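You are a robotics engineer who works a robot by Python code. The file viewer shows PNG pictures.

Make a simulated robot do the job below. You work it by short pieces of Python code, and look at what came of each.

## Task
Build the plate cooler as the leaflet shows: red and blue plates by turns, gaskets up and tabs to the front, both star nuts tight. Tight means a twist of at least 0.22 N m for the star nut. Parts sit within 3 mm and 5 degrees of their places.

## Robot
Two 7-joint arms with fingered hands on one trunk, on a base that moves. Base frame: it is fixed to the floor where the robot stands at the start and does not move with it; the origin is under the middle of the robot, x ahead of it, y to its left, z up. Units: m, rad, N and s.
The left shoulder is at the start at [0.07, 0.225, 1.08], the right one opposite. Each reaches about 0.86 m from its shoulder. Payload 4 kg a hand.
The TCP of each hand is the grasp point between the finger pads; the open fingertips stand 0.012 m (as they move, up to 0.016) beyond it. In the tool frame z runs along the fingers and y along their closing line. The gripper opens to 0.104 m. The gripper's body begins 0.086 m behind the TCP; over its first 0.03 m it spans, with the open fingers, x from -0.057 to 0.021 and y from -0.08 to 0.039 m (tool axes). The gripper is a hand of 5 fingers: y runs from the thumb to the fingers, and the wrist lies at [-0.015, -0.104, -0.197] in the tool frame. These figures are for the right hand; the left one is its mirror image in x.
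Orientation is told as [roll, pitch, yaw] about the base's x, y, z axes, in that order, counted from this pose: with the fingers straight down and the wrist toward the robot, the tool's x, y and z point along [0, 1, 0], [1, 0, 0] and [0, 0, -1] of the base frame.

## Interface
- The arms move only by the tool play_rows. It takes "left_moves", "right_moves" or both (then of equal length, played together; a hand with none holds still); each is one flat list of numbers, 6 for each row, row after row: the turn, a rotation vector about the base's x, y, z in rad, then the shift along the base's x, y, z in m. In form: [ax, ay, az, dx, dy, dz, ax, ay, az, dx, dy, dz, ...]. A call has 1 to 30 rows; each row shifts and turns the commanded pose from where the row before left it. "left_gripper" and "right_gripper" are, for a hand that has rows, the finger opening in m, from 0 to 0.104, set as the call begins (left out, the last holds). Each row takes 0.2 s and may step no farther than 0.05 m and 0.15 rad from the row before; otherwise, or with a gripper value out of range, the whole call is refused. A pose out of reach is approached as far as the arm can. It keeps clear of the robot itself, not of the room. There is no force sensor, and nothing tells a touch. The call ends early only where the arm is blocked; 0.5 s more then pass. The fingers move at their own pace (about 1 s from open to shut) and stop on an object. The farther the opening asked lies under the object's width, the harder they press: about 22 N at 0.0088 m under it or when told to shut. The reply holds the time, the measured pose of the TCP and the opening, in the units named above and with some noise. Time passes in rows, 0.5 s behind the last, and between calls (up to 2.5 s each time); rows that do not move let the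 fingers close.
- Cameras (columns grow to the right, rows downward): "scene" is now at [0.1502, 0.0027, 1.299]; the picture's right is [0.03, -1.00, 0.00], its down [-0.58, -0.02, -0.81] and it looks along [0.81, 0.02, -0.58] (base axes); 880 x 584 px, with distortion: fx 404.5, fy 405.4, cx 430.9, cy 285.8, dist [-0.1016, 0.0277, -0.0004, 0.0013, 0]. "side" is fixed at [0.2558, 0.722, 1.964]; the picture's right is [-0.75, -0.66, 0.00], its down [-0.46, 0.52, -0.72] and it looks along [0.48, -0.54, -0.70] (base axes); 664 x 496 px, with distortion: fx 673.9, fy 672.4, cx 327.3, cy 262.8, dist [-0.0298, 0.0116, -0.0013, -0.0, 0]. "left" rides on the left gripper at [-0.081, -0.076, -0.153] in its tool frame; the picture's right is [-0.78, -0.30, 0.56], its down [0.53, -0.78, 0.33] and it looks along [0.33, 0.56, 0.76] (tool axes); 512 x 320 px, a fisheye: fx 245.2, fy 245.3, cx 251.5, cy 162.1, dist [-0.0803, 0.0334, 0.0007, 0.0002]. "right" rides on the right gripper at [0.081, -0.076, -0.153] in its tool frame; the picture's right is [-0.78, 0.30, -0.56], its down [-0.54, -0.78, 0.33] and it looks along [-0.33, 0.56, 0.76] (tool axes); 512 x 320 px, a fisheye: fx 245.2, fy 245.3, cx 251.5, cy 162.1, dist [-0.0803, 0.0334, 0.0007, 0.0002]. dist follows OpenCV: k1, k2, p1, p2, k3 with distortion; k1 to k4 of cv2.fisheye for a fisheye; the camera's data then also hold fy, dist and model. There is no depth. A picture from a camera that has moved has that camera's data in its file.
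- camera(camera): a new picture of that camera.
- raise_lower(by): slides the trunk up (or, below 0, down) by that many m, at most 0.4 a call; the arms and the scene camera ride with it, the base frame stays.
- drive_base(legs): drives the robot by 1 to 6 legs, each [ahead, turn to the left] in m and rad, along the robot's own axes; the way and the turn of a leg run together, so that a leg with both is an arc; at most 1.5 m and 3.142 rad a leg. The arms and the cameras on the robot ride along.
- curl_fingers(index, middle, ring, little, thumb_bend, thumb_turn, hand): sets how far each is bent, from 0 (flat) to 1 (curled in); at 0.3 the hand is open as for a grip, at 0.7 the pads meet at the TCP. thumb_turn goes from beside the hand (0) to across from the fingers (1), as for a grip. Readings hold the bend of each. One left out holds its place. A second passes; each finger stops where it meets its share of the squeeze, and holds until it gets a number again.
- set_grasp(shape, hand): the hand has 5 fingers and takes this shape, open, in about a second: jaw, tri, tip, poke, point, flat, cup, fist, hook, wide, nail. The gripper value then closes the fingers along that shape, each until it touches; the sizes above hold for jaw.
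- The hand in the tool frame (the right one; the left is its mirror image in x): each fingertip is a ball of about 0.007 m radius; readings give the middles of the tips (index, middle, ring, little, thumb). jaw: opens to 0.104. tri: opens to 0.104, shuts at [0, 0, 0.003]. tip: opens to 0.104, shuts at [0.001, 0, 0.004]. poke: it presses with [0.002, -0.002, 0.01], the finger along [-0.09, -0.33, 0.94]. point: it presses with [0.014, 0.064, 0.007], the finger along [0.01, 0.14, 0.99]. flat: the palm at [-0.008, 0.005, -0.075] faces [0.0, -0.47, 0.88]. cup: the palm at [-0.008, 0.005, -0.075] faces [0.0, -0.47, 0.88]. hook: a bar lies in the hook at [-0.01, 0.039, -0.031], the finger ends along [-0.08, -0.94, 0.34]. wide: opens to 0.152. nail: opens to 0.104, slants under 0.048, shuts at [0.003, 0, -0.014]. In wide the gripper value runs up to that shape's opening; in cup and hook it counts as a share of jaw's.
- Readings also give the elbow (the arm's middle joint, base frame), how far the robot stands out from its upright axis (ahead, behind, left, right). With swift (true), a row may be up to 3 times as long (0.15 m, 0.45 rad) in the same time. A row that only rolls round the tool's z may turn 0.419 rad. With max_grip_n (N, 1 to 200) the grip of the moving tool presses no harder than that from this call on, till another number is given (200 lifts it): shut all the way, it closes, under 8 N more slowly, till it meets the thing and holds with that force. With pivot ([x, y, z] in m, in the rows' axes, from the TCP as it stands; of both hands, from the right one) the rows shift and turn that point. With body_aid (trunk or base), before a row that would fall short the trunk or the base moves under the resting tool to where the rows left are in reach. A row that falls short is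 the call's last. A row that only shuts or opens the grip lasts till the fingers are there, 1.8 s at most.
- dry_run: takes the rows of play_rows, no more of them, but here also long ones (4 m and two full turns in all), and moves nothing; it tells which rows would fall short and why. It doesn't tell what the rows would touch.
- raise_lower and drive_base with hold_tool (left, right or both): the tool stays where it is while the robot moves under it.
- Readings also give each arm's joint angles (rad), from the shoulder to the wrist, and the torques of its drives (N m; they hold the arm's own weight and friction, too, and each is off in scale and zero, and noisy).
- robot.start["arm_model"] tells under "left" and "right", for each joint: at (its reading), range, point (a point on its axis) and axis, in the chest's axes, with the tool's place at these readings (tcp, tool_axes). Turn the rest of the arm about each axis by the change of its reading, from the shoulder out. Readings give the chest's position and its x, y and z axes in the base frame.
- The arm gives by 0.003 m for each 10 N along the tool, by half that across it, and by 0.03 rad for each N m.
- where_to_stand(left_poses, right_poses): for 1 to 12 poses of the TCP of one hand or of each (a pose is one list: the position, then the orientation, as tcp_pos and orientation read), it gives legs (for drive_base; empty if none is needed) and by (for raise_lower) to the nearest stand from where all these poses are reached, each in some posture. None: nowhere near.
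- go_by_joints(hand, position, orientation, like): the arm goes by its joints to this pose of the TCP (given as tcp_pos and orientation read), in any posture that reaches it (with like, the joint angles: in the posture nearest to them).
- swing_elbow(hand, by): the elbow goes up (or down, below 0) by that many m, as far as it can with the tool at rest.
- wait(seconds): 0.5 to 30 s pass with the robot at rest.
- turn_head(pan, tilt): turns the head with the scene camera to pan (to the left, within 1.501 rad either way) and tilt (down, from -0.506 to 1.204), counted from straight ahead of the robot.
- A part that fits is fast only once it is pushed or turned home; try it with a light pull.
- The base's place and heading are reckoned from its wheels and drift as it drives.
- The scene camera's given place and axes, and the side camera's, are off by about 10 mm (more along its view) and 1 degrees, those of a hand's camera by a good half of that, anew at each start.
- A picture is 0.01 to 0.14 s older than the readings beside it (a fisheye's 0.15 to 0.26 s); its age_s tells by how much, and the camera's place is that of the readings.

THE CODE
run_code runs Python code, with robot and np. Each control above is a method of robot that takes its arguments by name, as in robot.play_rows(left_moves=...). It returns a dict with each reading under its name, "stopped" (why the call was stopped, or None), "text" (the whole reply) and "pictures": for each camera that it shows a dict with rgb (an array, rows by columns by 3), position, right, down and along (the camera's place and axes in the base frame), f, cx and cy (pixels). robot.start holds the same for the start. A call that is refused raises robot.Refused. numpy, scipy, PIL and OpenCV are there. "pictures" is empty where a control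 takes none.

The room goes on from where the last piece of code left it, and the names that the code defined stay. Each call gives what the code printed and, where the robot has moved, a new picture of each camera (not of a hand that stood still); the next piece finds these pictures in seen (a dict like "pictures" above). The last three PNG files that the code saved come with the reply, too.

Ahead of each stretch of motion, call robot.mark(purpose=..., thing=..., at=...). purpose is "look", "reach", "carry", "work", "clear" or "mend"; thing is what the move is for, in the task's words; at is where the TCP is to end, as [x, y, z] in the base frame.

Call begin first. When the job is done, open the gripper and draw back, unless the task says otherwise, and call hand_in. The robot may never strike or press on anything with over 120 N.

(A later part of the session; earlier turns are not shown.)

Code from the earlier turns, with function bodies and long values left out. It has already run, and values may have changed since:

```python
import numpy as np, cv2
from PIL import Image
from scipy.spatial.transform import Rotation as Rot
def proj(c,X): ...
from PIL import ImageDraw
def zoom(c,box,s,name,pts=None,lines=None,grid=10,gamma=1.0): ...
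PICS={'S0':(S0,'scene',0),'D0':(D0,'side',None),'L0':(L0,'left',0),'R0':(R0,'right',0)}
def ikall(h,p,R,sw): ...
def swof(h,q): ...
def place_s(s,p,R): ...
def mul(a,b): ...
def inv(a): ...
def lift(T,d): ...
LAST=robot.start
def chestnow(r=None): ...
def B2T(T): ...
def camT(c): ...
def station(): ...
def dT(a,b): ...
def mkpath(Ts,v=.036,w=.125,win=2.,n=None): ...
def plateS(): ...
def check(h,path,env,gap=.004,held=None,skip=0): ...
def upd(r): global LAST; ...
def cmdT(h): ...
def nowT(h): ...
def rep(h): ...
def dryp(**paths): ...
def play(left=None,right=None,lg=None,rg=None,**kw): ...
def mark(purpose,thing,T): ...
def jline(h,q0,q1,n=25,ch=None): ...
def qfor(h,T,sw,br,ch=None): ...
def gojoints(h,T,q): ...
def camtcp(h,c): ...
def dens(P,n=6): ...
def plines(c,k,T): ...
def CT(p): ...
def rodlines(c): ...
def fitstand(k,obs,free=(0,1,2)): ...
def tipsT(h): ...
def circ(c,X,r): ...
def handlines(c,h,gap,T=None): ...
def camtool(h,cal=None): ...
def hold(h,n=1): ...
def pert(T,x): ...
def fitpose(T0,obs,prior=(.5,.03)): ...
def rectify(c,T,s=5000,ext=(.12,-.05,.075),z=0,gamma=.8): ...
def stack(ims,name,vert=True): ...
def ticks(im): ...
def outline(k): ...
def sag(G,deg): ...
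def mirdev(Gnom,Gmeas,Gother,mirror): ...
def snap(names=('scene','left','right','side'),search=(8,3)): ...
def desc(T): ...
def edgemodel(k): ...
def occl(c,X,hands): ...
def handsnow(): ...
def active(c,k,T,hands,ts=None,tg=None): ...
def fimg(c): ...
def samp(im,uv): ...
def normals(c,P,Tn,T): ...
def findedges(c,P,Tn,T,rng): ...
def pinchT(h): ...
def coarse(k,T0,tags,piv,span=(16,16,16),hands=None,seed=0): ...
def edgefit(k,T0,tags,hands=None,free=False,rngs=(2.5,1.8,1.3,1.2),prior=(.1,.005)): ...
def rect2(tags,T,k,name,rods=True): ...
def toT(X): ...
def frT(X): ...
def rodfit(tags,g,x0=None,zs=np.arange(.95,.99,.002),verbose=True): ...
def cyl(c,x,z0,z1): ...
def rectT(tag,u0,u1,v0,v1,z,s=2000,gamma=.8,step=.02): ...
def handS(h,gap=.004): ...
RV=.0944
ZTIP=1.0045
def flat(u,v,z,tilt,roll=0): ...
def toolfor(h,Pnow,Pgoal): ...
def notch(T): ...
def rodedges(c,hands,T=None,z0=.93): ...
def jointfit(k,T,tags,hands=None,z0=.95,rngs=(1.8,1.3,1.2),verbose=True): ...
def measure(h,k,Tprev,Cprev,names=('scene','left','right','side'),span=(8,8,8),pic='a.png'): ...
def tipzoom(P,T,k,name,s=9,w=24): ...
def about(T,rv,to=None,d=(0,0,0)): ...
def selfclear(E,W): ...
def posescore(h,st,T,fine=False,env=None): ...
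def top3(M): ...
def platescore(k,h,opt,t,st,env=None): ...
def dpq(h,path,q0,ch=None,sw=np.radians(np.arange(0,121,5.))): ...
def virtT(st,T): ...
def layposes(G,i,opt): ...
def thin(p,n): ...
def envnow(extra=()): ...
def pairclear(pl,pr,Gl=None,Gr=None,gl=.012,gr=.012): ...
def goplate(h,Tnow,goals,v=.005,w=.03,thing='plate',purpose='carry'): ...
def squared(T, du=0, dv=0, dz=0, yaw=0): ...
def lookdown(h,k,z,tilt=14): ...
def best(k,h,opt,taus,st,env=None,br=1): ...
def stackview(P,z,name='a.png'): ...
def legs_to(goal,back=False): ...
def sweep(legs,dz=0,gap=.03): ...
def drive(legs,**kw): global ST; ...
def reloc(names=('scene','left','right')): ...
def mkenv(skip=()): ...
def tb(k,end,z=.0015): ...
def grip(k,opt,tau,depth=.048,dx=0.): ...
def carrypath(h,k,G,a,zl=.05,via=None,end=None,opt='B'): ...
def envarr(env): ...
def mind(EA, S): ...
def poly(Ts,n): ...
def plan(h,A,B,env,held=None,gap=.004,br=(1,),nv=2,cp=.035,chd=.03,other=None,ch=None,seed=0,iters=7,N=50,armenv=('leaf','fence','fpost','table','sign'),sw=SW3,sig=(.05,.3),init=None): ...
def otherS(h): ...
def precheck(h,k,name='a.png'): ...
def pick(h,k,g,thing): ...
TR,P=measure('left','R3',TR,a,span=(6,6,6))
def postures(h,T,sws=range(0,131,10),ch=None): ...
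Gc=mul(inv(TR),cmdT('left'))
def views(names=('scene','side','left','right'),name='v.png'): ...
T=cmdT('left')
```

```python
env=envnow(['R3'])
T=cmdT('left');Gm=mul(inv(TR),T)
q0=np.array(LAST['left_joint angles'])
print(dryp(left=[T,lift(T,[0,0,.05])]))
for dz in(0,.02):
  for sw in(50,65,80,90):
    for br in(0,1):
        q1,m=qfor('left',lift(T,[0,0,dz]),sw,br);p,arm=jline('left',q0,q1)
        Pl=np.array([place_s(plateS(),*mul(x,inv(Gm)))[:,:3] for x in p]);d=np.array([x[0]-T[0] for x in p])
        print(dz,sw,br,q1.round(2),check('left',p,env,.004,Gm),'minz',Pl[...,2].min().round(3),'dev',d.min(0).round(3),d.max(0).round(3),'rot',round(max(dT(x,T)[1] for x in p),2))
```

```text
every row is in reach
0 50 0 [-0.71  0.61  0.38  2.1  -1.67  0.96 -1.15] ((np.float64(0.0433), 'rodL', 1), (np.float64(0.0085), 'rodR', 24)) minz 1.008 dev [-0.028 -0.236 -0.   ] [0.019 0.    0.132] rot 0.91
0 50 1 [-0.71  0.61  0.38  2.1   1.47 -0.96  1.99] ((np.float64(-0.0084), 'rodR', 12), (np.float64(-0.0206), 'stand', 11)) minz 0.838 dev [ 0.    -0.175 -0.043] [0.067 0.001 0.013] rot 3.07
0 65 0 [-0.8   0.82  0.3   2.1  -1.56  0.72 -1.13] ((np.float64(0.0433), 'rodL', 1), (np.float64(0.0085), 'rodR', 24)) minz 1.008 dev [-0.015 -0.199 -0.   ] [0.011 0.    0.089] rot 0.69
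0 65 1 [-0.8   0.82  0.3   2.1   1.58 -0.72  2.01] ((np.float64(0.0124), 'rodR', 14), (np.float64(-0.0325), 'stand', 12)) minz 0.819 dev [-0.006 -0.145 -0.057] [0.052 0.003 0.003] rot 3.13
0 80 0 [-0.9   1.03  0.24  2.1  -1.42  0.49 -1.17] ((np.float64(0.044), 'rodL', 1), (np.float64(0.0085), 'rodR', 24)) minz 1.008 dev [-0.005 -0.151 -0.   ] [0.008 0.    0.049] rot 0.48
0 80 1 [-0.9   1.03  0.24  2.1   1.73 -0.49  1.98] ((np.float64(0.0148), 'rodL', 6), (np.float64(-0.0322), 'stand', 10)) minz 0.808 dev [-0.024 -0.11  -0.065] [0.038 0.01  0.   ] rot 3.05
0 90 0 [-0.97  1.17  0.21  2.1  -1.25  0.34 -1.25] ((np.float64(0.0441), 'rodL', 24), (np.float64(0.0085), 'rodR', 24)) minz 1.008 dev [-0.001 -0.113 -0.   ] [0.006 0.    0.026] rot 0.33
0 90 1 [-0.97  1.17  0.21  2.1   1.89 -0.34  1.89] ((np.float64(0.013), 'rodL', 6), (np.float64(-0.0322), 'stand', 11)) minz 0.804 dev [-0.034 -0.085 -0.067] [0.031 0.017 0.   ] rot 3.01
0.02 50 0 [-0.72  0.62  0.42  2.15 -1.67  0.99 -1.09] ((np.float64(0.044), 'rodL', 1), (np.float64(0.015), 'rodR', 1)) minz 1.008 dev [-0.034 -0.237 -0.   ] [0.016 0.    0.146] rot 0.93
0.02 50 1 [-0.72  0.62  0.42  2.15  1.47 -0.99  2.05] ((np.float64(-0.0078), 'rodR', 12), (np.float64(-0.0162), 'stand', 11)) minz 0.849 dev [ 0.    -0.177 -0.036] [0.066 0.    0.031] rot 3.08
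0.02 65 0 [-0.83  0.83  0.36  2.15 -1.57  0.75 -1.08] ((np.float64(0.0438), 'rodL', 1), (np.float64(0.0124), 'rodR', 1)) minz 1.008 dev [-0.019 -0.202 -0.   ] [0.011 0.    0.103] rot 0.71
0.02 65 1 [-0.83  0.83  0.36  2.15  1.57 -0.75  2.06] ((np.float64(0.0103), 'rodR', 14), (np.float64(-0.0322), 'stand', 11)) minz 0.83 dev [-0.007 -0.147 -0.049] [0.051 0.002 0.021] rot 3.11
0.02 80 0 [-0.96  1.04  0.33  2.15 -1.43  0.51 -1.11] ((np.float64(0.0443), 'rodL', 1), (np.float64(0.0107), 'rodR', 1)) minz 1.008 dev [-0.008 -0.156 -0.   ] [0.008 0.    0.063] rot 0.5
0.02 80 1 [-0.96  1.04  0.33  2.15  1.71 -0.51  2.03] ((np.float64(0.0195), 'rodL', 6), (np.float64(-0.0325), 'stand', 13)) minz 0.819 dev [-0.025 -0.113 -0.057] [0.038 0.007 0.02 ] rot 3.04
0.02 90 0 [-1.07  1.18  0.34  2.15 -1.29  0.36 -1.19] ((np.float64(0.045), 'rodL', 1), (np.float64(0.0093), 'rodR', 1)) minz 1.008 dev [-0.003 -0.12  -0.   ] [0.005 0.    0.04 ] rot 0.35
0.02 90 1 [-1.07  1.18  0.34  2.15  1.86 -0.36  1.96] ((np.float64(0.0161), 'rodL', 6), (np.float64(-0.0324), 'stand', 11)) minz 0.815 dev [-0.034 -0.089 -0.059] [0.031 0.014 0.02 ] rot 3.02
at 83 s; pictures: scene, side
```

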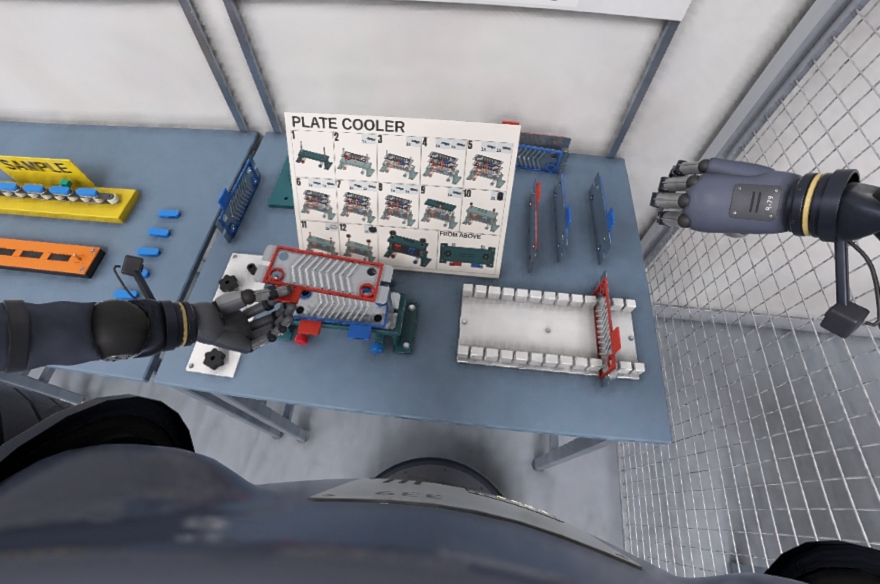

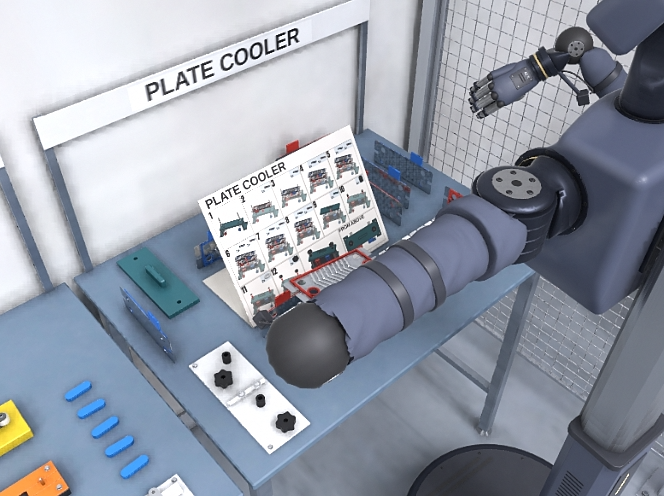

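```python
T=cmdT('left');a=T
up=lift(T,[0,0,.04]);goal=lift(T,[0,0,.02])
mark('mend','red plate',goal)
play(left=mkpath([T,up],v=.02,win=1.))
q0=np.array(LAST['left_joint angles']);q1,m=qfor('left',goal,84,0);p,arm=jline('left',q0,q1)
c=check('left',p,env,.004,Gm);d=np.array([x[0]-T[0] for x in p]);print(q1,c,d.min(0),d.max(0))
assert c[0][0]>.02 and c[1][0]>.015
r=gojoints('left',goal,q1);print(r['text'][:300]);print(station())
```

```text
left at [-0.0504  0.0508  1.0734] err mm [-0.4 -0.3 -1.2] rot [0.003 0.003 0.001] gap 0.0 q [1.023, 1.714, -1.939, 2.203, -0.035, 0.117, -2.262] elb [-0.35  0.34  1.41] t 84.0
[-1.0012  1.0947  0.3292  2.1494 -1.3824  0.4513 -1.1303] ((np.float64(0.0508), 'rodL', 24), (np.float64(0.0241), 'rodR', 24)) [-0.0041 -0.1229  0.02  ] [0.0047 0.0001 0.0573]
left at [-0.0494  0.0508  1.0548] err mm [ 0.6 -0.3  0.2] rot [ 0.     0.005 -0.002] gap 0.0 q [-0.988, 1.089, 0.325, 2.15, -1.403, 0.464, -1.11] elb [-0.43  0.31  1.3 ] t 89.6
time_s: 89.6
left_tcp_pos: [0.8028, 0.043, 1.0588]
left_orientation: [-0.849, 1.516, 1.196]
left_finger_gap: 0.0
left_shape: jaw
left_bend: [0.7, 0.71, 0.73, 0.72, 0.69, 1.0]
left_fingertips: [[-0.0055, 0.0055, 0.0039], [0.0111, 0.0053, 0.0035], [0.0275, -0.0014, -0.0011], [0.0425, 0.0014, -0.0118],
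(np.float64(-0.4309781785058502), np.float64(-0.20956152623497884), np.float64(-0.07854920595211466), np.float64(1.3952797223778333))
at 90 s; pictures: scene, left, side
```

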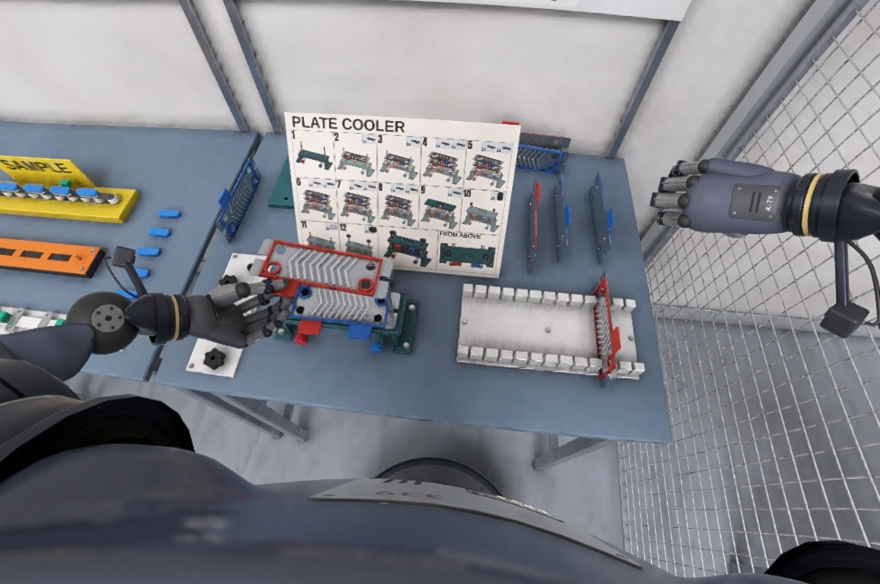

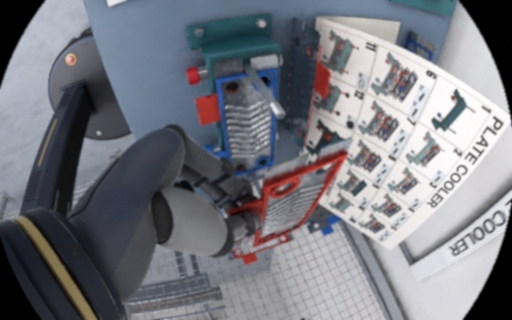

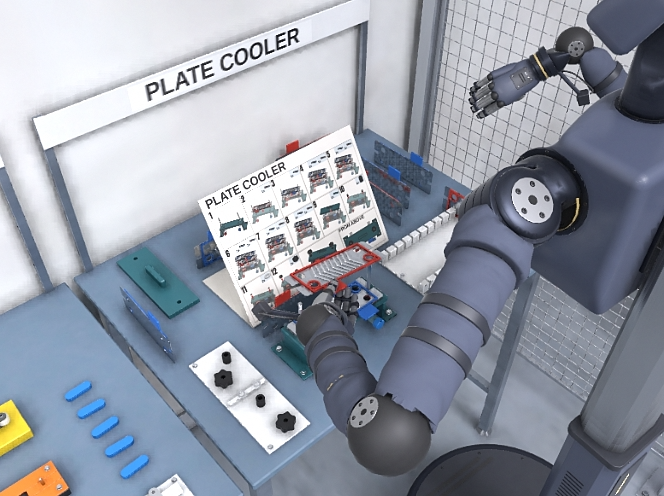

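```python
TR,P=measure('left','R3',TR,a,span=(8,8,10))
tipzoom(P,TR,'R3','b.png')
T=cmdT('left')
print(dryp(left=[T,toolfor('left',TR,flat(0,0,1.0,5,7)),toolfor('left',TR,flat(0,0,.94,15,5))]))
```

```text
S26 51 [-0.0007 -0.0007 -0.0013  0.0002 -0.0005 -0.0001]
L26 38 [-0.0006 -0.0009 -0.0018  0.0021 -0.0009 -0.0007]
R26 41 [ 0.0001 -0.0014 -0.0003 -0.0002 -0.0016 -0.0005]
edgefit [('S26', 101, 0.22), ('L26', 78, 0.19), ('D26', 86, 0.4)]  sd [0.0011 0.0027 0.0014 0.0001 0.0001 0.0001]
joint [('S26', '102:0.05', '102:0.21', '0:0.00'), ('L26', '78:0.04', '78:0.13', '16:0.07'), ('R26', '82:0.04', '41:0.20', '15:0.15'), ('D26', '0:0.00', '82:0.17', '14:0.14')] sd [0.0016 0.003  0.0017 0.0002 0.0002 0.0003]
plate (array([-0.0013,  0.0019,  1.0422]), array([ 7.7,  4.5, -0.3])) moved in hand [-0.6 -1.  -1.8] [-0.   2.1  0.3]
  rod 1 in plate: along 93.3 across -0.4, plate above tip 50.0
  rod -1 in plate: along 97.2 across -2.3, plate above tip 24.5
every row is in reach
at 90 s; pictures: scene, side, a.png, b.png
```

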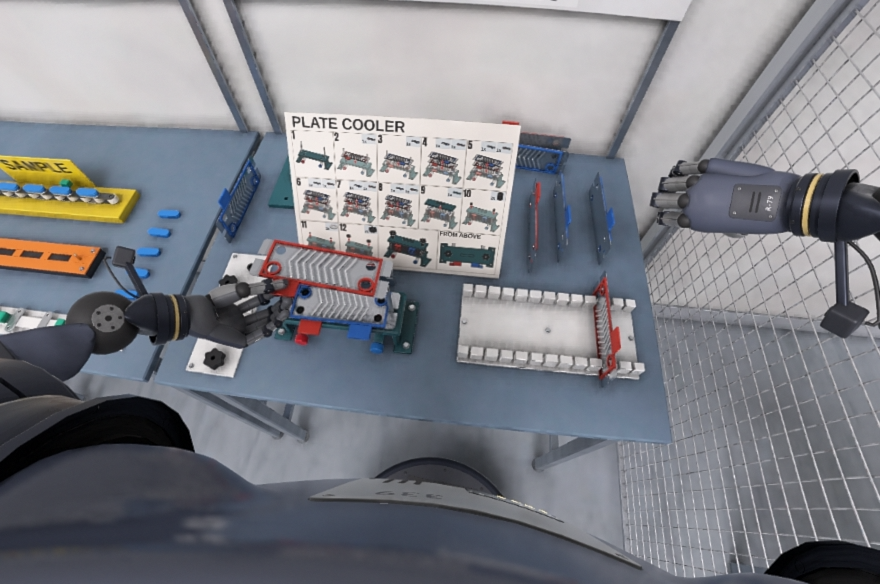

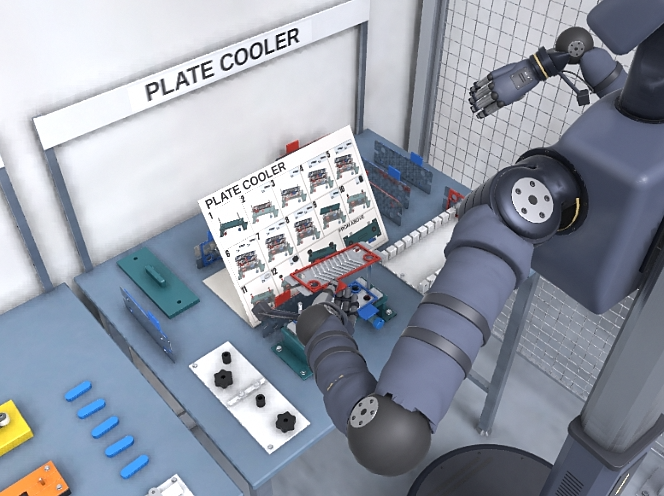

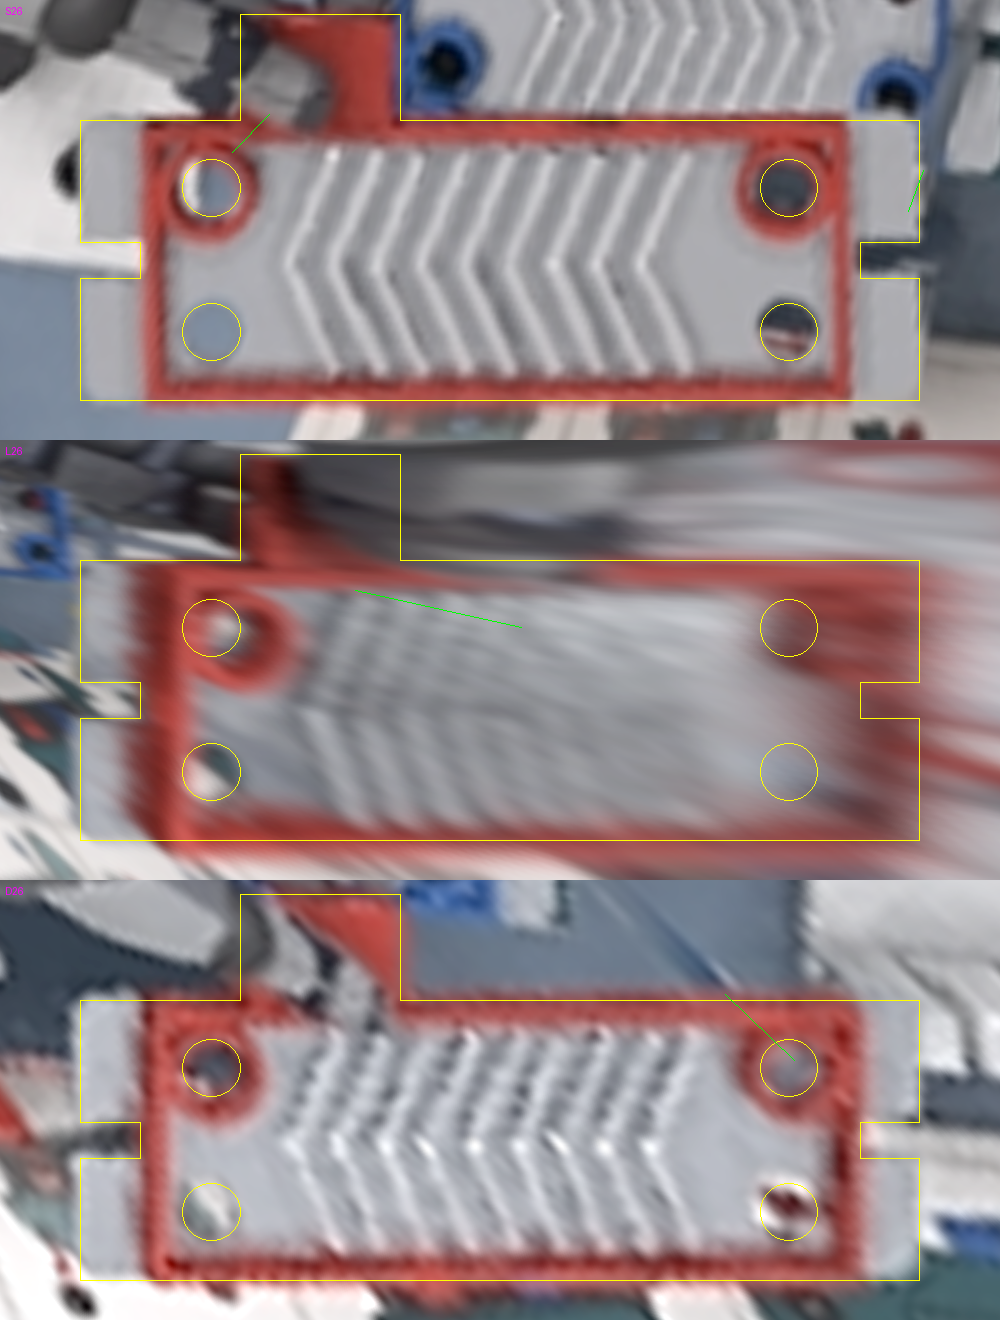

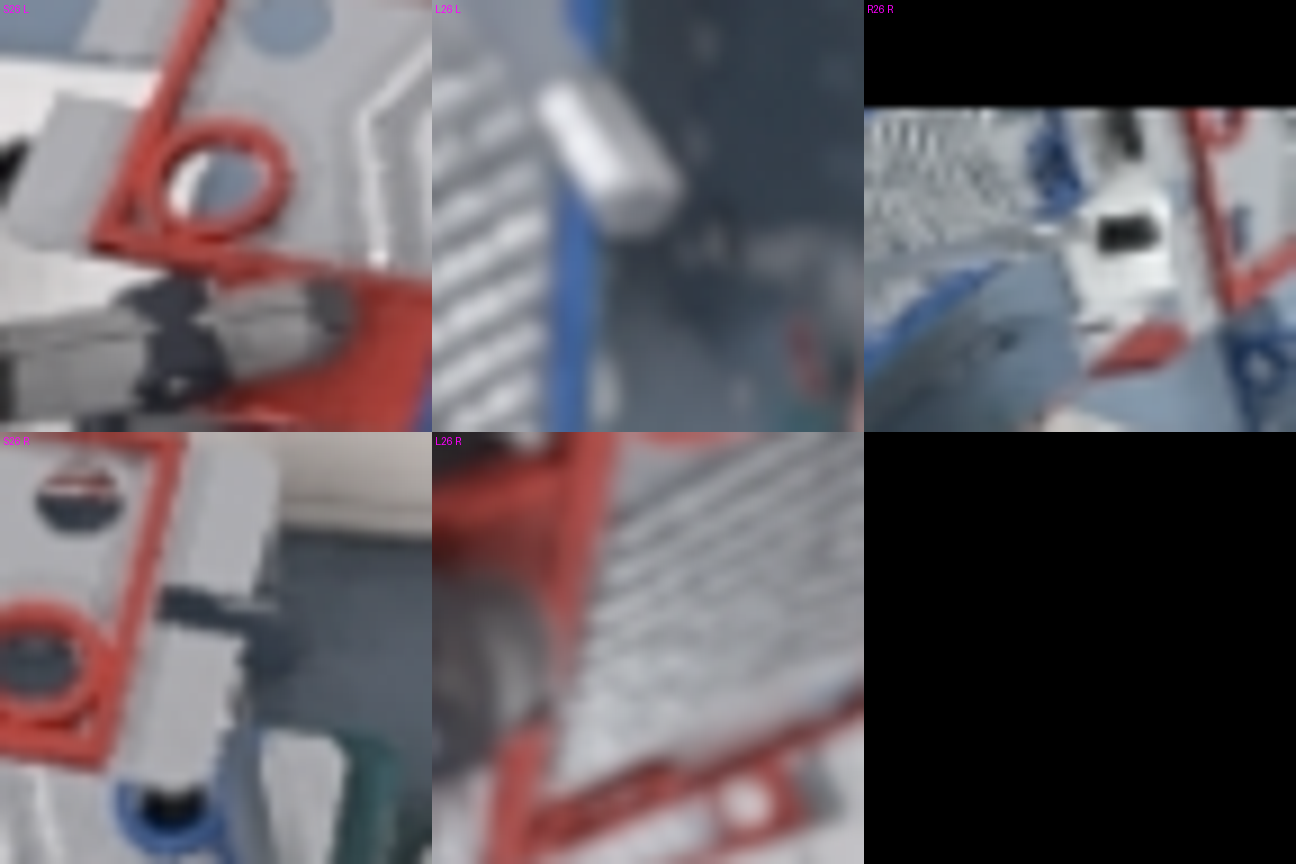

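```python
a=goplate('left',TR,[squared(TR,-.0004,.0006,-.018),squared(TR,-.0004,.0006,-.0305)],v=[.01,.005],thing='red plate')
TR,P=measure('left','R3',TR,a,span=(6,6,6),pic=None)
tipzoom(P,TR,'R3','b.png')
```

```text
6 rows (np.float64(0.0694), 'tabR', 6) every row is in reach
left at [-0.0491  0.0494  1.0244] err mm [0.5 0.1 0.3] rot [ 0.002 -0.003 -0.004] gap 0.0 q [-0.876, 1.059, 0.171, 2.079, -1.407, 0.435, -1.178] elb [-0.43  0.31  1.28] t 91.1
S27 51 [-0.0005 -0.0005 -0.0012  0.0004 -0.0007 -0.0002]
L27 40 [-0.0025 -0.0006 -0.0021  0.0023  0.0001  0.0001]
R27 41 [ 0.0001 -0.0013 -0.0006  0.     -0.0015 -0.0005]
edgefit [('S27', 102, 0.21), ('L27', 71, 0.21), ('D27', 83, 0.29)]  sd [0.0015 0.0029 0.0018 0.0001 0.0001 0.0001]
joint [('S27', '102:0.06', '100:0.19', '0:0.00'), ('L27', '82:0.06', '72:0.14', '13:0.06'), ('R27', '82:0.05', '45:0.18', '10:0.22'), ('D27', '0:0.00', '82:0.28', '20:0.21')] sd [0.0018 0.0034 0.002  0.0002 0.0002 0.0003]
plate (array([0.0001, 0.    , 1.014 ]), array([ 6.7,  3.8, -0.1])) moved in hand [ 0.5 -0.6  2.3] [-1.  -0.7 -0.5]
  rod 1 in plate: along 95.0 across 0.7, plate above tip 20.6
  rod -1 in plate: along 95.1 across -0.5, plate above tip -1.6
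at 91 s; pictures: scene, left, side, b.png
```

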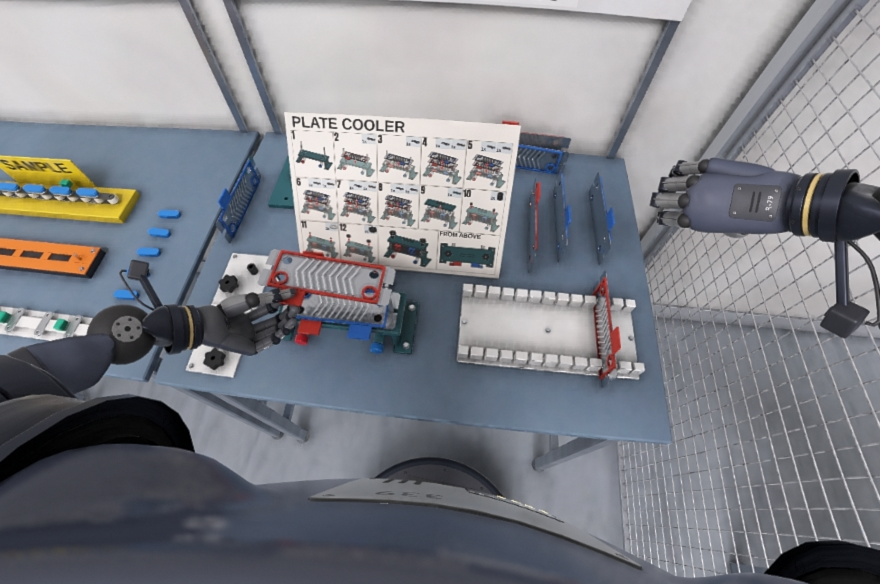

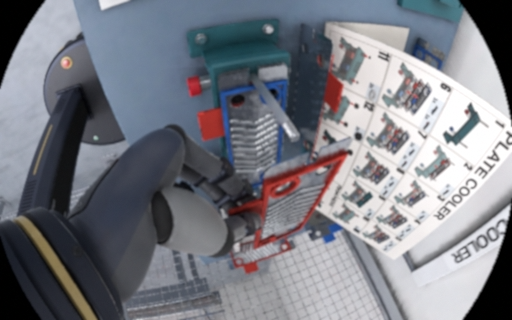

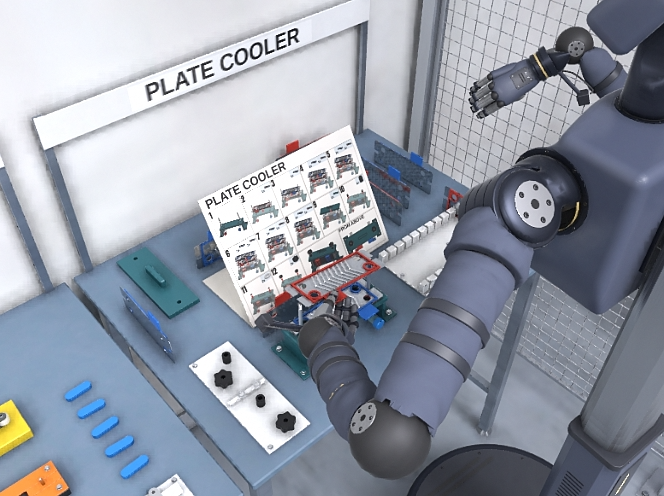

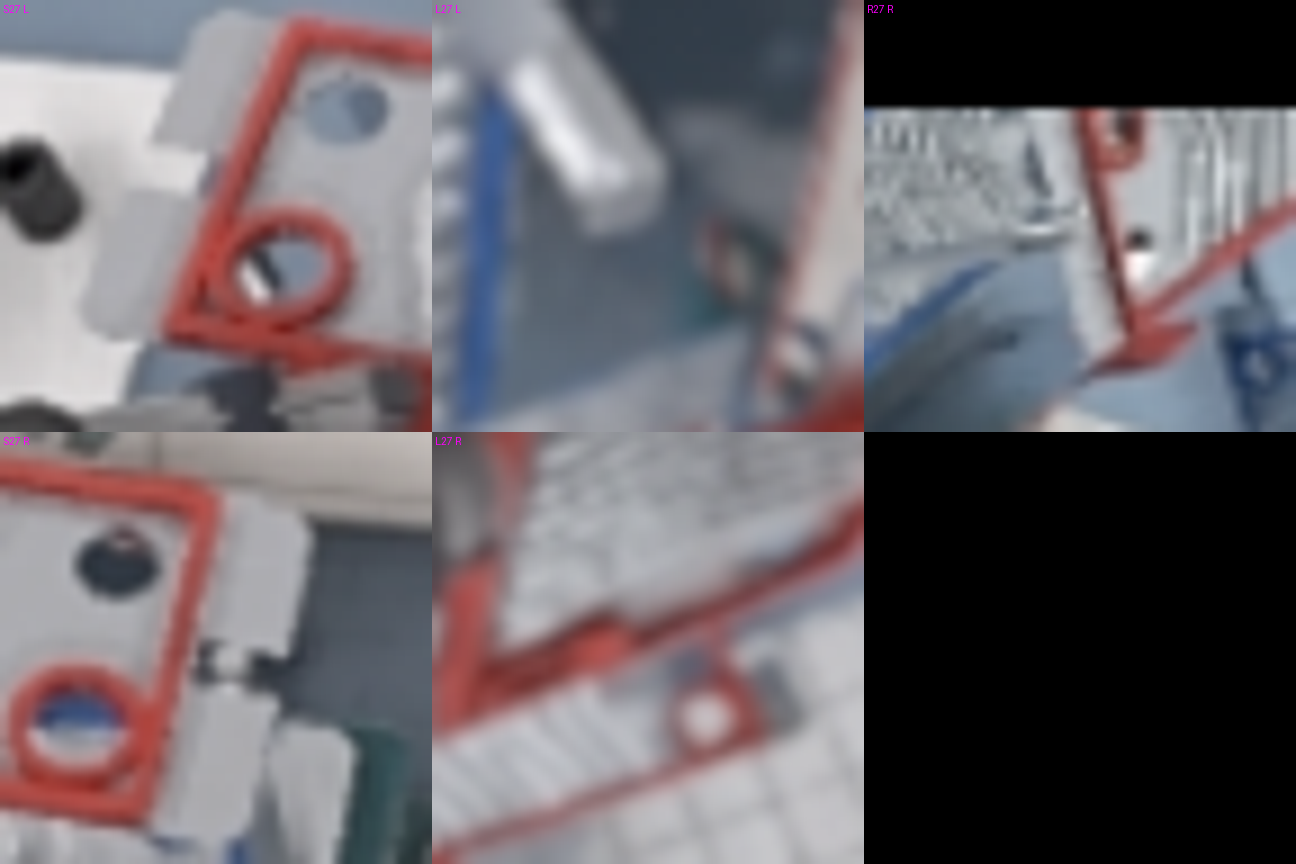

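```python
def notchview(P,T,name='b.png',names=('scene','side','left','right'),w=.016,s=12000):
    ims=[]
    for g in(1,-1):
        row=[]
        for n in names:
            c=CT(P[n]);N=T[1][:,2];X=np.array([0,g*RV,0.]);X[2]=((T[0]-X)@N)/N[2]
            q=T[1].T@(X-T[0]);sx=np.sign(q[0]);xs=sx*.097+np.arange(-w,w,1/s)*(-1 if T[1][1,0]>0 else 1);ys=np.arange(-w,w,1/s);gx,gy=np.meshgrid(xs,ys)
            W=np.c_[gx.ravel(),gy.ravel(),np.full(gx.size,.001)]@T[1].T+T[0];uv=proj(c,W).astype(np.float32)
            a=cv2.remap(c['rgb'],uv[:,0].reshape(gx.shape),uv[:,1].reshape(gx.shape),cv2.INTER_CUBIC);im=Image.fromarray(a);d=ImageDraw.Draw(im)
            f=lambda L:[((p[0]-xs[0])/(xs[1]-xs[0]),(p[1]+w)*s) for p in L]
            d.line(f([(sx*.105,.016),(sx*.105,.0045),(sx*.09,.0045),(sx*.09,-.0045),(sx*.105,-.0045),(sx*.105,-.016)]),fill=(255,255,0))
            cp=T[1].T@(c['position']-T[0]);th=np.linspace(0,6.3,30);L=(np.c_[.0035*np.cos(th),g*RV+.0035*np.sin(th),0*th+ZTIP]-T[0])@T[1];L=cp+(L-cp)*((.001-cp[2])/(L[:,2]-cp[2]))[:,None];d.line(f(L),fill=(0,255,0))
            d.text((3,3),P[n]+(' L' if g>0 else ' R'),fill=(255,0,255));row.append(np.array(im))
        ims.append(np.hstack(row))
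    Image.fromarray(np.vstack(ims)).save(name)
notchview(P,TR)
```

```text
at 91 s; pictures: b.png
```

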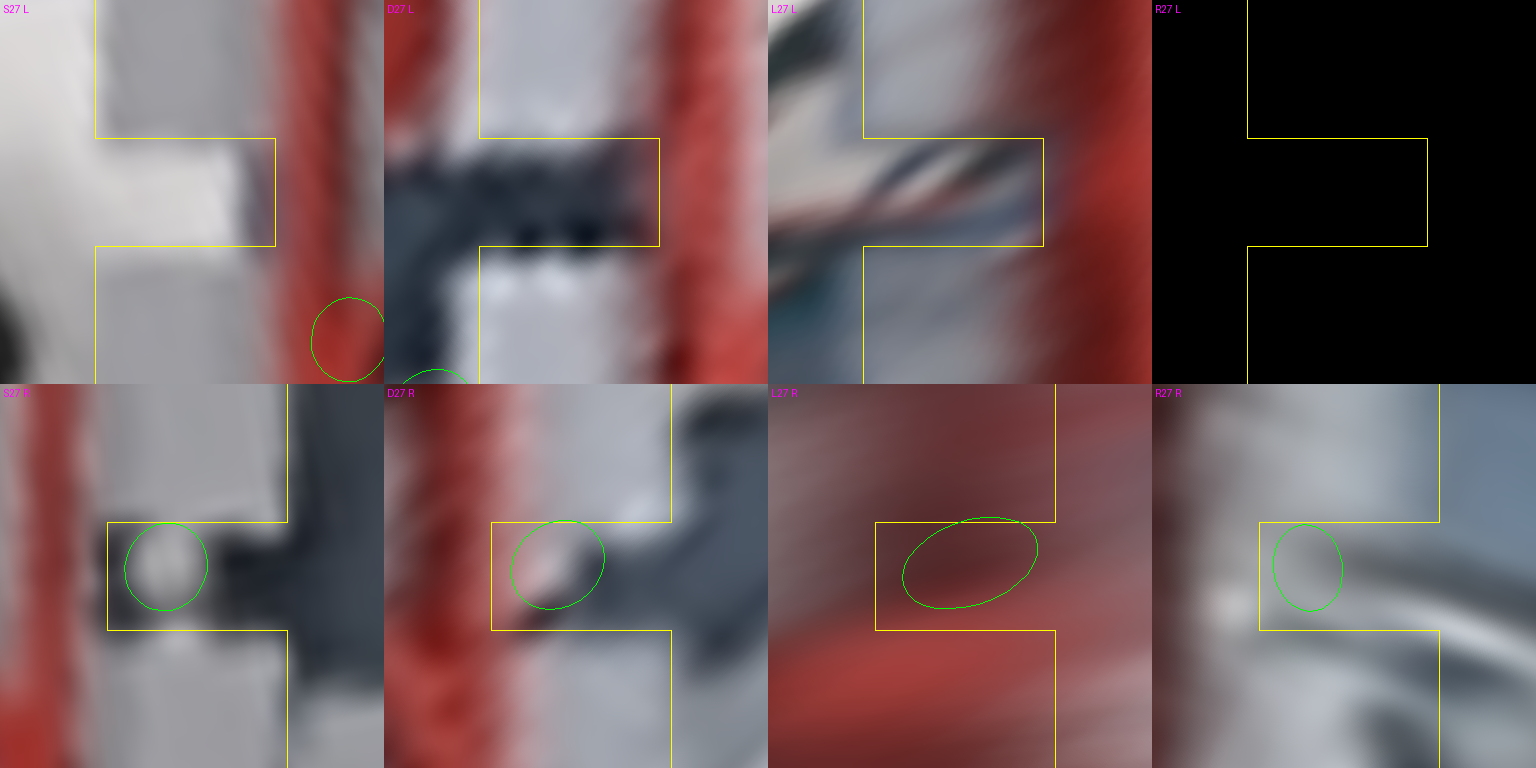

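```python
a=goplate('left',TR,[squared(TR,.0008,.0003,0,.15),squared(TR,.0008,.0003,-.005,.15)],v=.004,thing='red plate')
TR,P=measure('left','R3',TR,a,span=(6,6,6),pic=None)
notchview(P,TR,names=('scene','side'))
```

```text
3 rows (np.float64(0.0644), 'tabR', 3) every row is in reach
left at [-0.0489  0.0486  1.0194] err mm [ 0.4 -0.5  0.3] rot [ 0.004 -0.002 -0.004] gap 0.0 q [-0.864, 1.056, 0.148, 2.073, -1.422, 0.421, -1.168] elb [-0.43  0.3   1.28] t 92.2
S28 51 [-0.0007 -0.0008 -0.0013  0.0004 -0.0006 -0.0003]
L28 42 [-0.0009 -0.002  -0.0028  0.0019 -0.0003 -0.0001]
R28 41 [-0.     -0.0013 -0.0007  0.0001 -0.0016 -0.0006]
edgefit [('S28', 100, 0.17), ('L28', 75, 0.19), ('D28', 84, 0.25)]  sd [0.0013 0.0025 0.0015 0.0001 0.0001 0.0001]
joint [('S28', '102:0.05', '99:0.19', '0:0.00'), ('L28', '84:0.05', '70:0.20', '13:0.14'), ('R28', '82:0.04', '45:0.11', '13:0.26'), ('D28', '0:0.00', '86:0.20', '18:0.20')] sd [0.0017 0.0032 0.0019 0.0002 0.0002 0.0003]
plate (array([0.0004, 0.0001, 1.0082]), array([7.1, 4.6, 0.5])) moved in hand [-0.4 -0.2 -0.8] [0.4 0.8 0.2]
  rod 1 in plate: along 95.1 across -0.0, plate above tip 15.3
  rod -1 in plate: along 95.2 across 0.8, plate above tip -8.0
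at 92 s; pictures: scene, left, side, b.png
```

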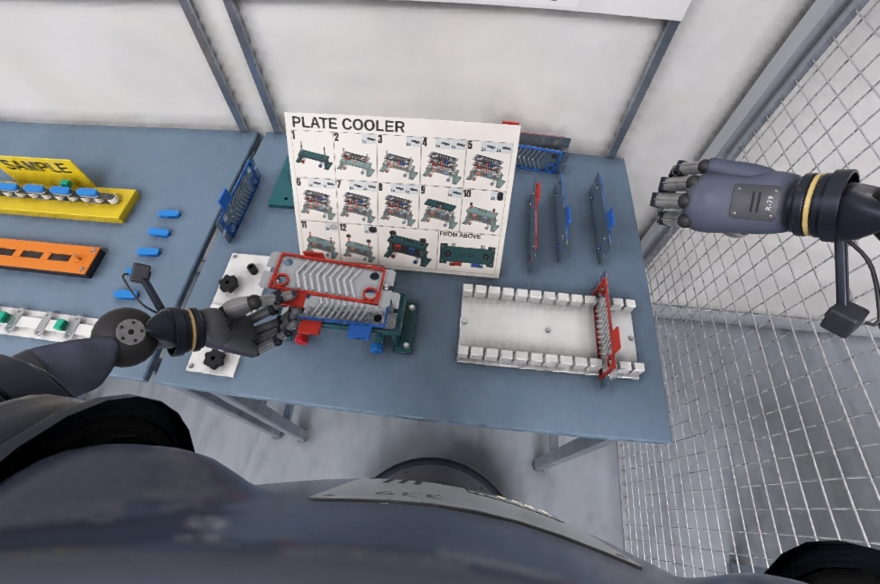

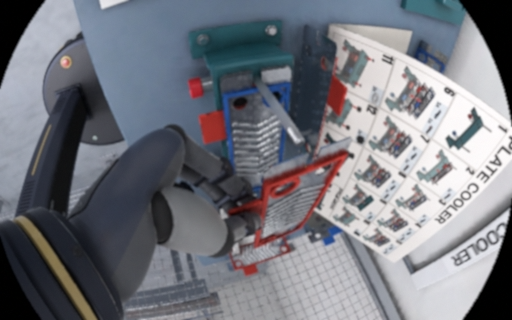

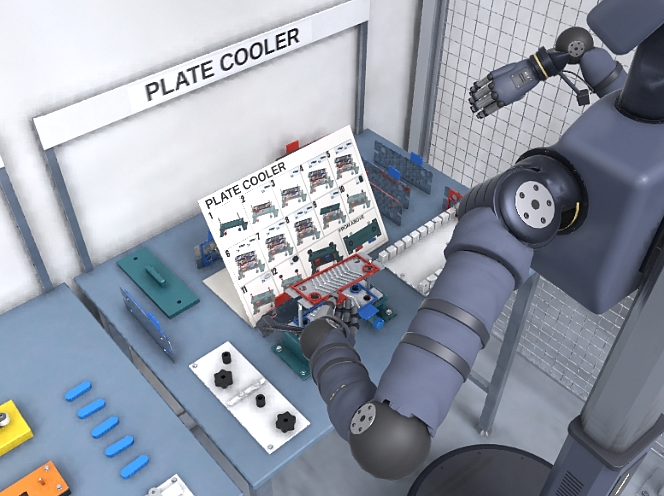

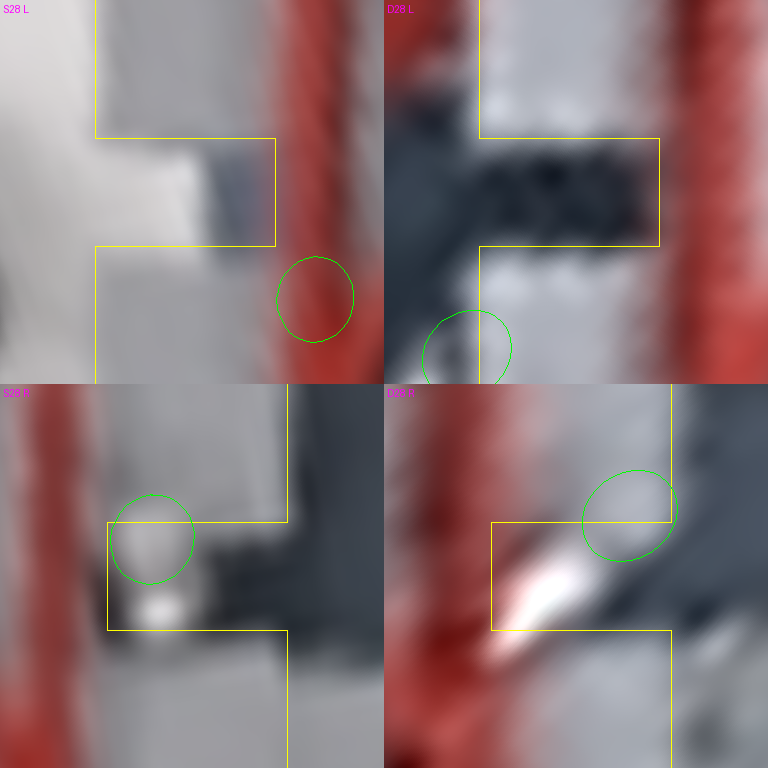

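```python
a=goplate('left',TR,[squared(TR,.0007,.0003,-.008,0),squared(TR,.0007,.0003,-.024,0)],v=.006,thing='red plate')
TR,P=measure('left','R3',TR,a,span=(6,6,6),pic=None)
notchview(P,TR,names=('scene','side','left'))
```

```text
6 rows (np.float64(0.0412), 'tabR', 6) every row is in reach
left at [-0.0486  0.0502  0.9927] err mm [ 0.2  0.5 -2.4] rot [ 0.005 -0.002  0.002] gap 0.0 q [-0.775, 1.002, 0.059, 1.997, -1.408, 0.44, -1.248] elb [-0.43  0.29  1.26] t 93.8
S29 51 [-0.0005 -0.0005 -0.0012  0.0004 -0.0007 -0.0002]
L29 42 [ 0.0001 -0.0026 -0.0031  0.0026 -0.0005 -0.0015]
R29 40 [-0.     -0.0013 -0.0007  0.     -0.0015 -0.0005]
edgefit [('S29', 109, 0.26), ('L29', 66, 0.21), ('D29', 86, 0.25)]  sd [0.0014 0.003  0.0017 0.0001 0.0001 0.0001]
joint [('S29', '102:0.06', '108:0.19', '7:0.11'), ('L29', '84:0.05', '67:0.21', '17:0.13'), ('R29', '80:0.05', '45:0.30', '7:0.13'), ('D29', '0:0.00', '86:0.21', '19:0.26')] sd [0.0018 0.0038 0.0021 0.0002 0.0002 0.0003]
plate (array([-0.0017,  0.0004,  0.987 ]), array([9. , 3.2, 1.1])) moved in hand [-2.4  0.1  2.9] [ 1.9 -1.4  0.7]
  rod 1 in plate: along 95.1 across -3.1, plate above tip -2.8
  rod -1 in plate: along 96.0 across -0.3, plate above tip -32.5
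at 94 s; pictures: scene, left, side, b.png
```

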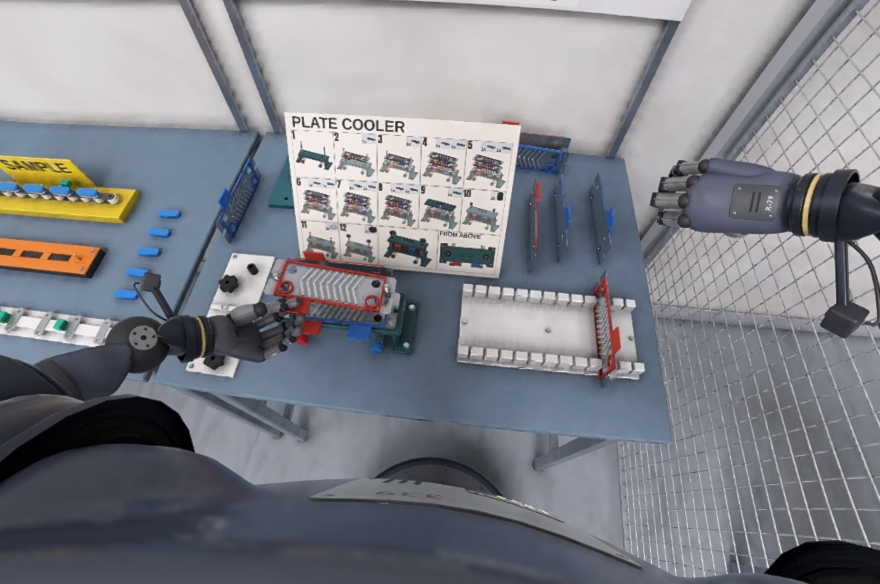

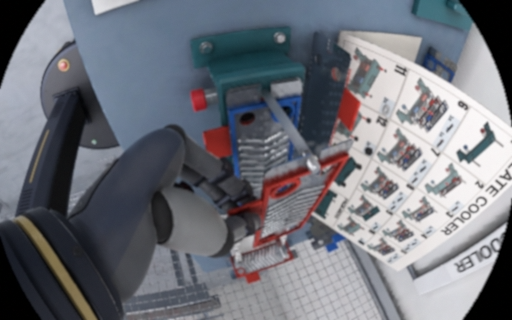

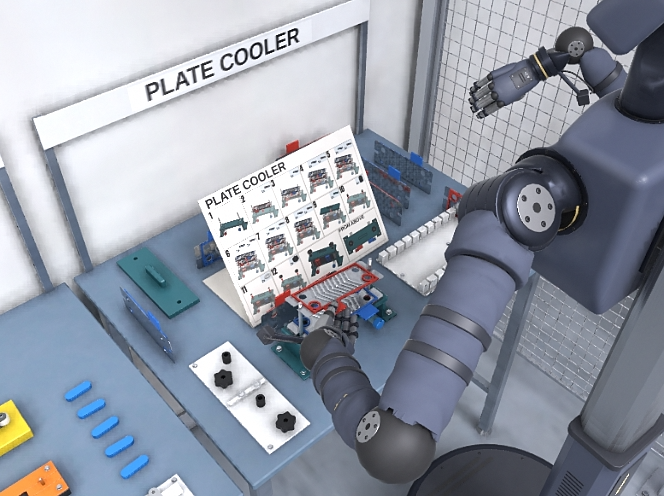

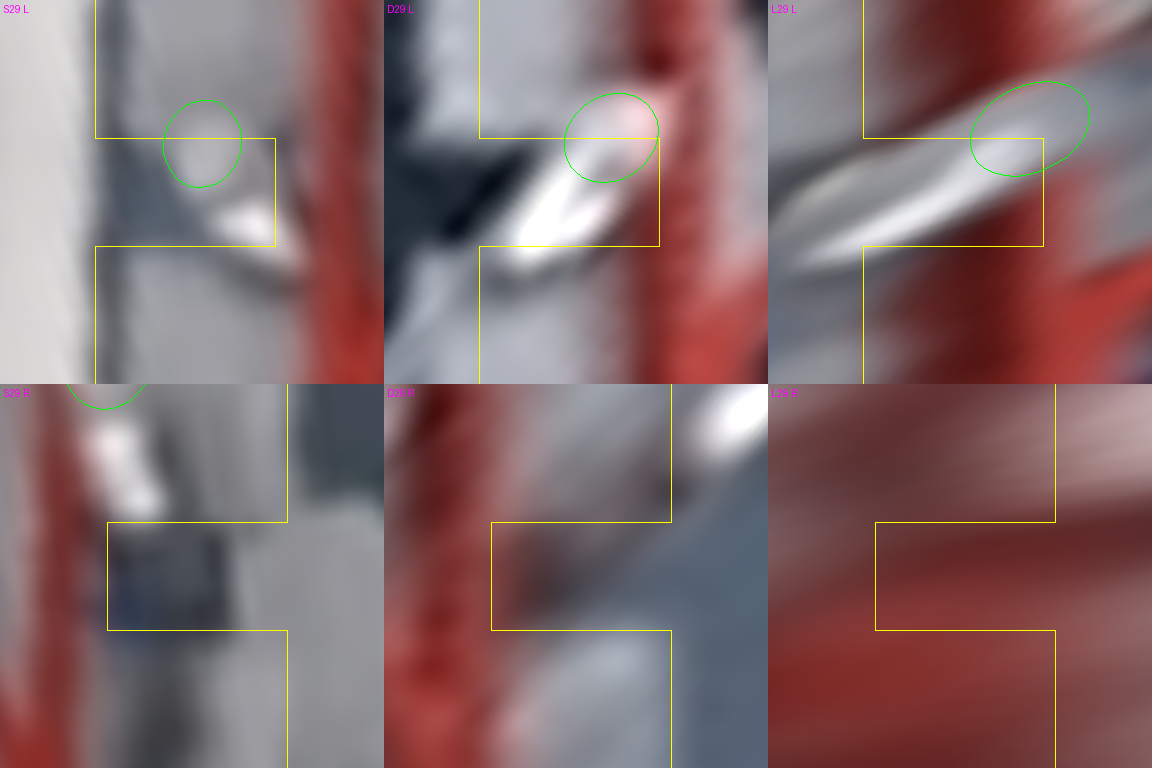

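```python
def fitscore(k,T,tags,hands=None):
    hands=handsnow() if hands is None else hands;sc=[]
    for t in tags:
        c=CT(t);c['_f']=fimg(PICS[t][0]);P,Tn,zs=active(c,k,T,hands)
        if len(P)<10: continue
        q,n,st=findedges(c,P,Tn,T,2.);d=((proj(c,P@T[1].T+T[0])-q)*n).sum(1);sc+=list(np.clip(st/25,0,1)*np.exp(-(d/.5)**2))
    return float(np.mean(sc))
import io,contextlib
def quiet(f,*a,**k):
    with contextlib.redirect_stdout(io.StringIO()): return f(*a,**k)
def refit(h,k,T0,P,span=(8,8,8),seeds=3):
    tags=list(P.values());main=[t for t in tags if t[0] in 'SD'+h[0].upper()];c=[]
    starts=[T0,lift(T0,[0,0,-.003]),lift(T0,[0,0,.003])]+[coarse(k,T0,main,pinchT(h),span=span,seed=s) for s in range(seeds)]
    for S in starts:
        T=quiet(edgefit,k,S,main);c.append((fitscore(k,T,main),T))
    c.sort(key=lambda x:-x[0]);print('scores',[(round(s,3),round(T[0][2],4)) for s,T in c])
    return jointfit(k,c[0][1],tags,verbose=False)
NOWP={}
def measure(h,k,Tprev,Cprev,names=('scene','left','right','side'),span=(8,8,8),pic=None,nv=('scene','side')):
    P=snap(names) if False else quiet(snap,names);T0=mul(cmdT(h),mul(inv(Cprev),Tprev));T0=lift(T0,nowT(h)[0]-cmdT(h)[0]-NOWP.get(h,0));NOWP[h]=nowT(h)[0]-cmdT(h)[0]
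    T=refit(h,k,T0,P,span)
    print('plate',desc(T),'moved in hand',((T[0]-T0[0])*1e3).round(1),(Rot.from_matrix(T[1]@T0[1].T).as_rotvec()*57.3).round(1))
    notch(T)
    if pic: rect2([t for t in P.values() if t[0] in 'SD'+h[0].upper()],T,k,pic)
    if nv: notchview(P,T,names=nv)
    return T,P
T=refit('left','R3',flat(.0007,.0003,.982,4.6,7.1),P);print(desc(T));notch(T);notchview(P,T,names=('scene','side','left'));TR=T
NOWP['left']=nowT('left')[0]-cmdT('left')[0]
```

```text
scores [(0.658, np.float64(0.9871)), (0.654, np.float64(0.9872)), (0.649, np.float64(0.9871)), (0.639, np.float64(0.9842)), (0.521, np.float64(0.9822)), (0.471, np.float64(0.9839))]
(array([-0.0017,  0.0004,  0.9871]), array([9. , 3.1, 1.1]))
  rod 1 in plate: along 95.1 across -3.2, plate above tip -2.7
  rod -1 in plate: along 96.0 across -0.3, plate above tip -32.5
at 94 s; pictures: b.png
```

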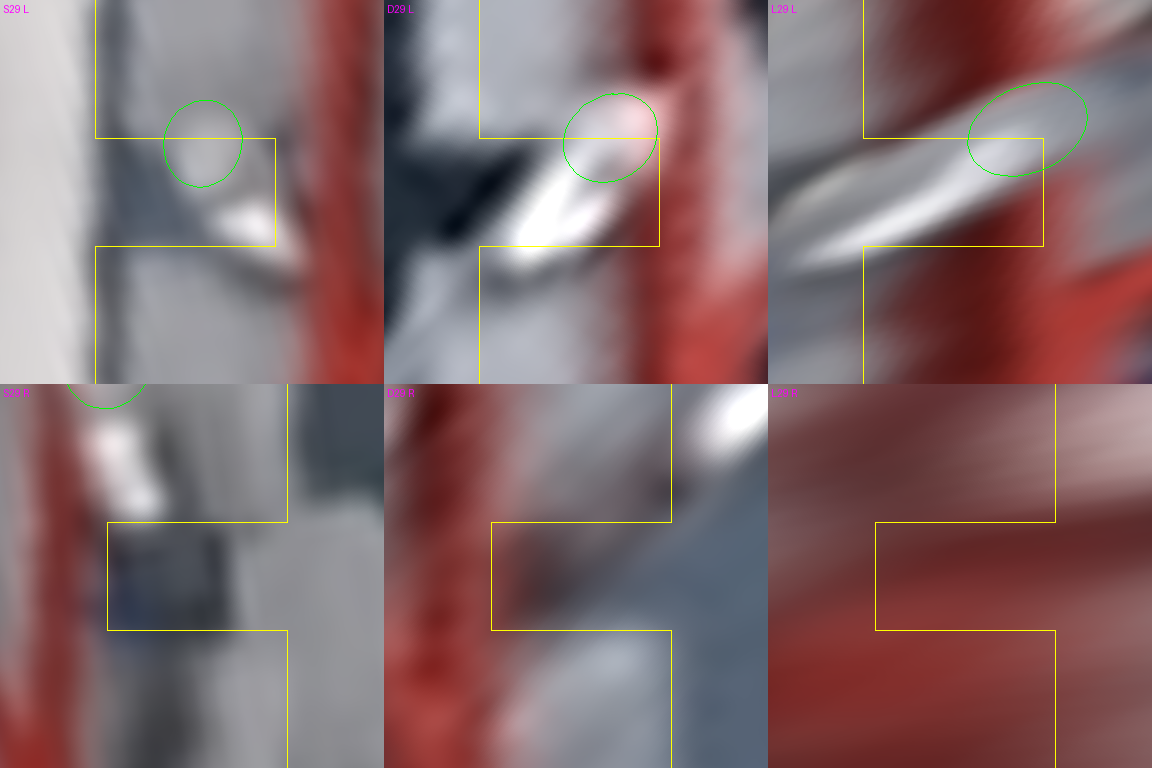

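```python
main=[P['scene'],P['left'],P['side']]
rect2(main,TR,'R3','a.png')
ims=[]
for n,s,w in(('scene',9,40),('left',9,40),('side',9,40)):
    c=CT(P[n]);u=proj(c,[0,RV,.995])[0].astype(int);ims.append(zoom(c,(u[0]-w,u[1]-w,u[0]+w,u[1]+w),7,None,grid=0))
stack(ims,'b.png',False)
```

```text
at 94 s; pictures: a.png, b.png
```

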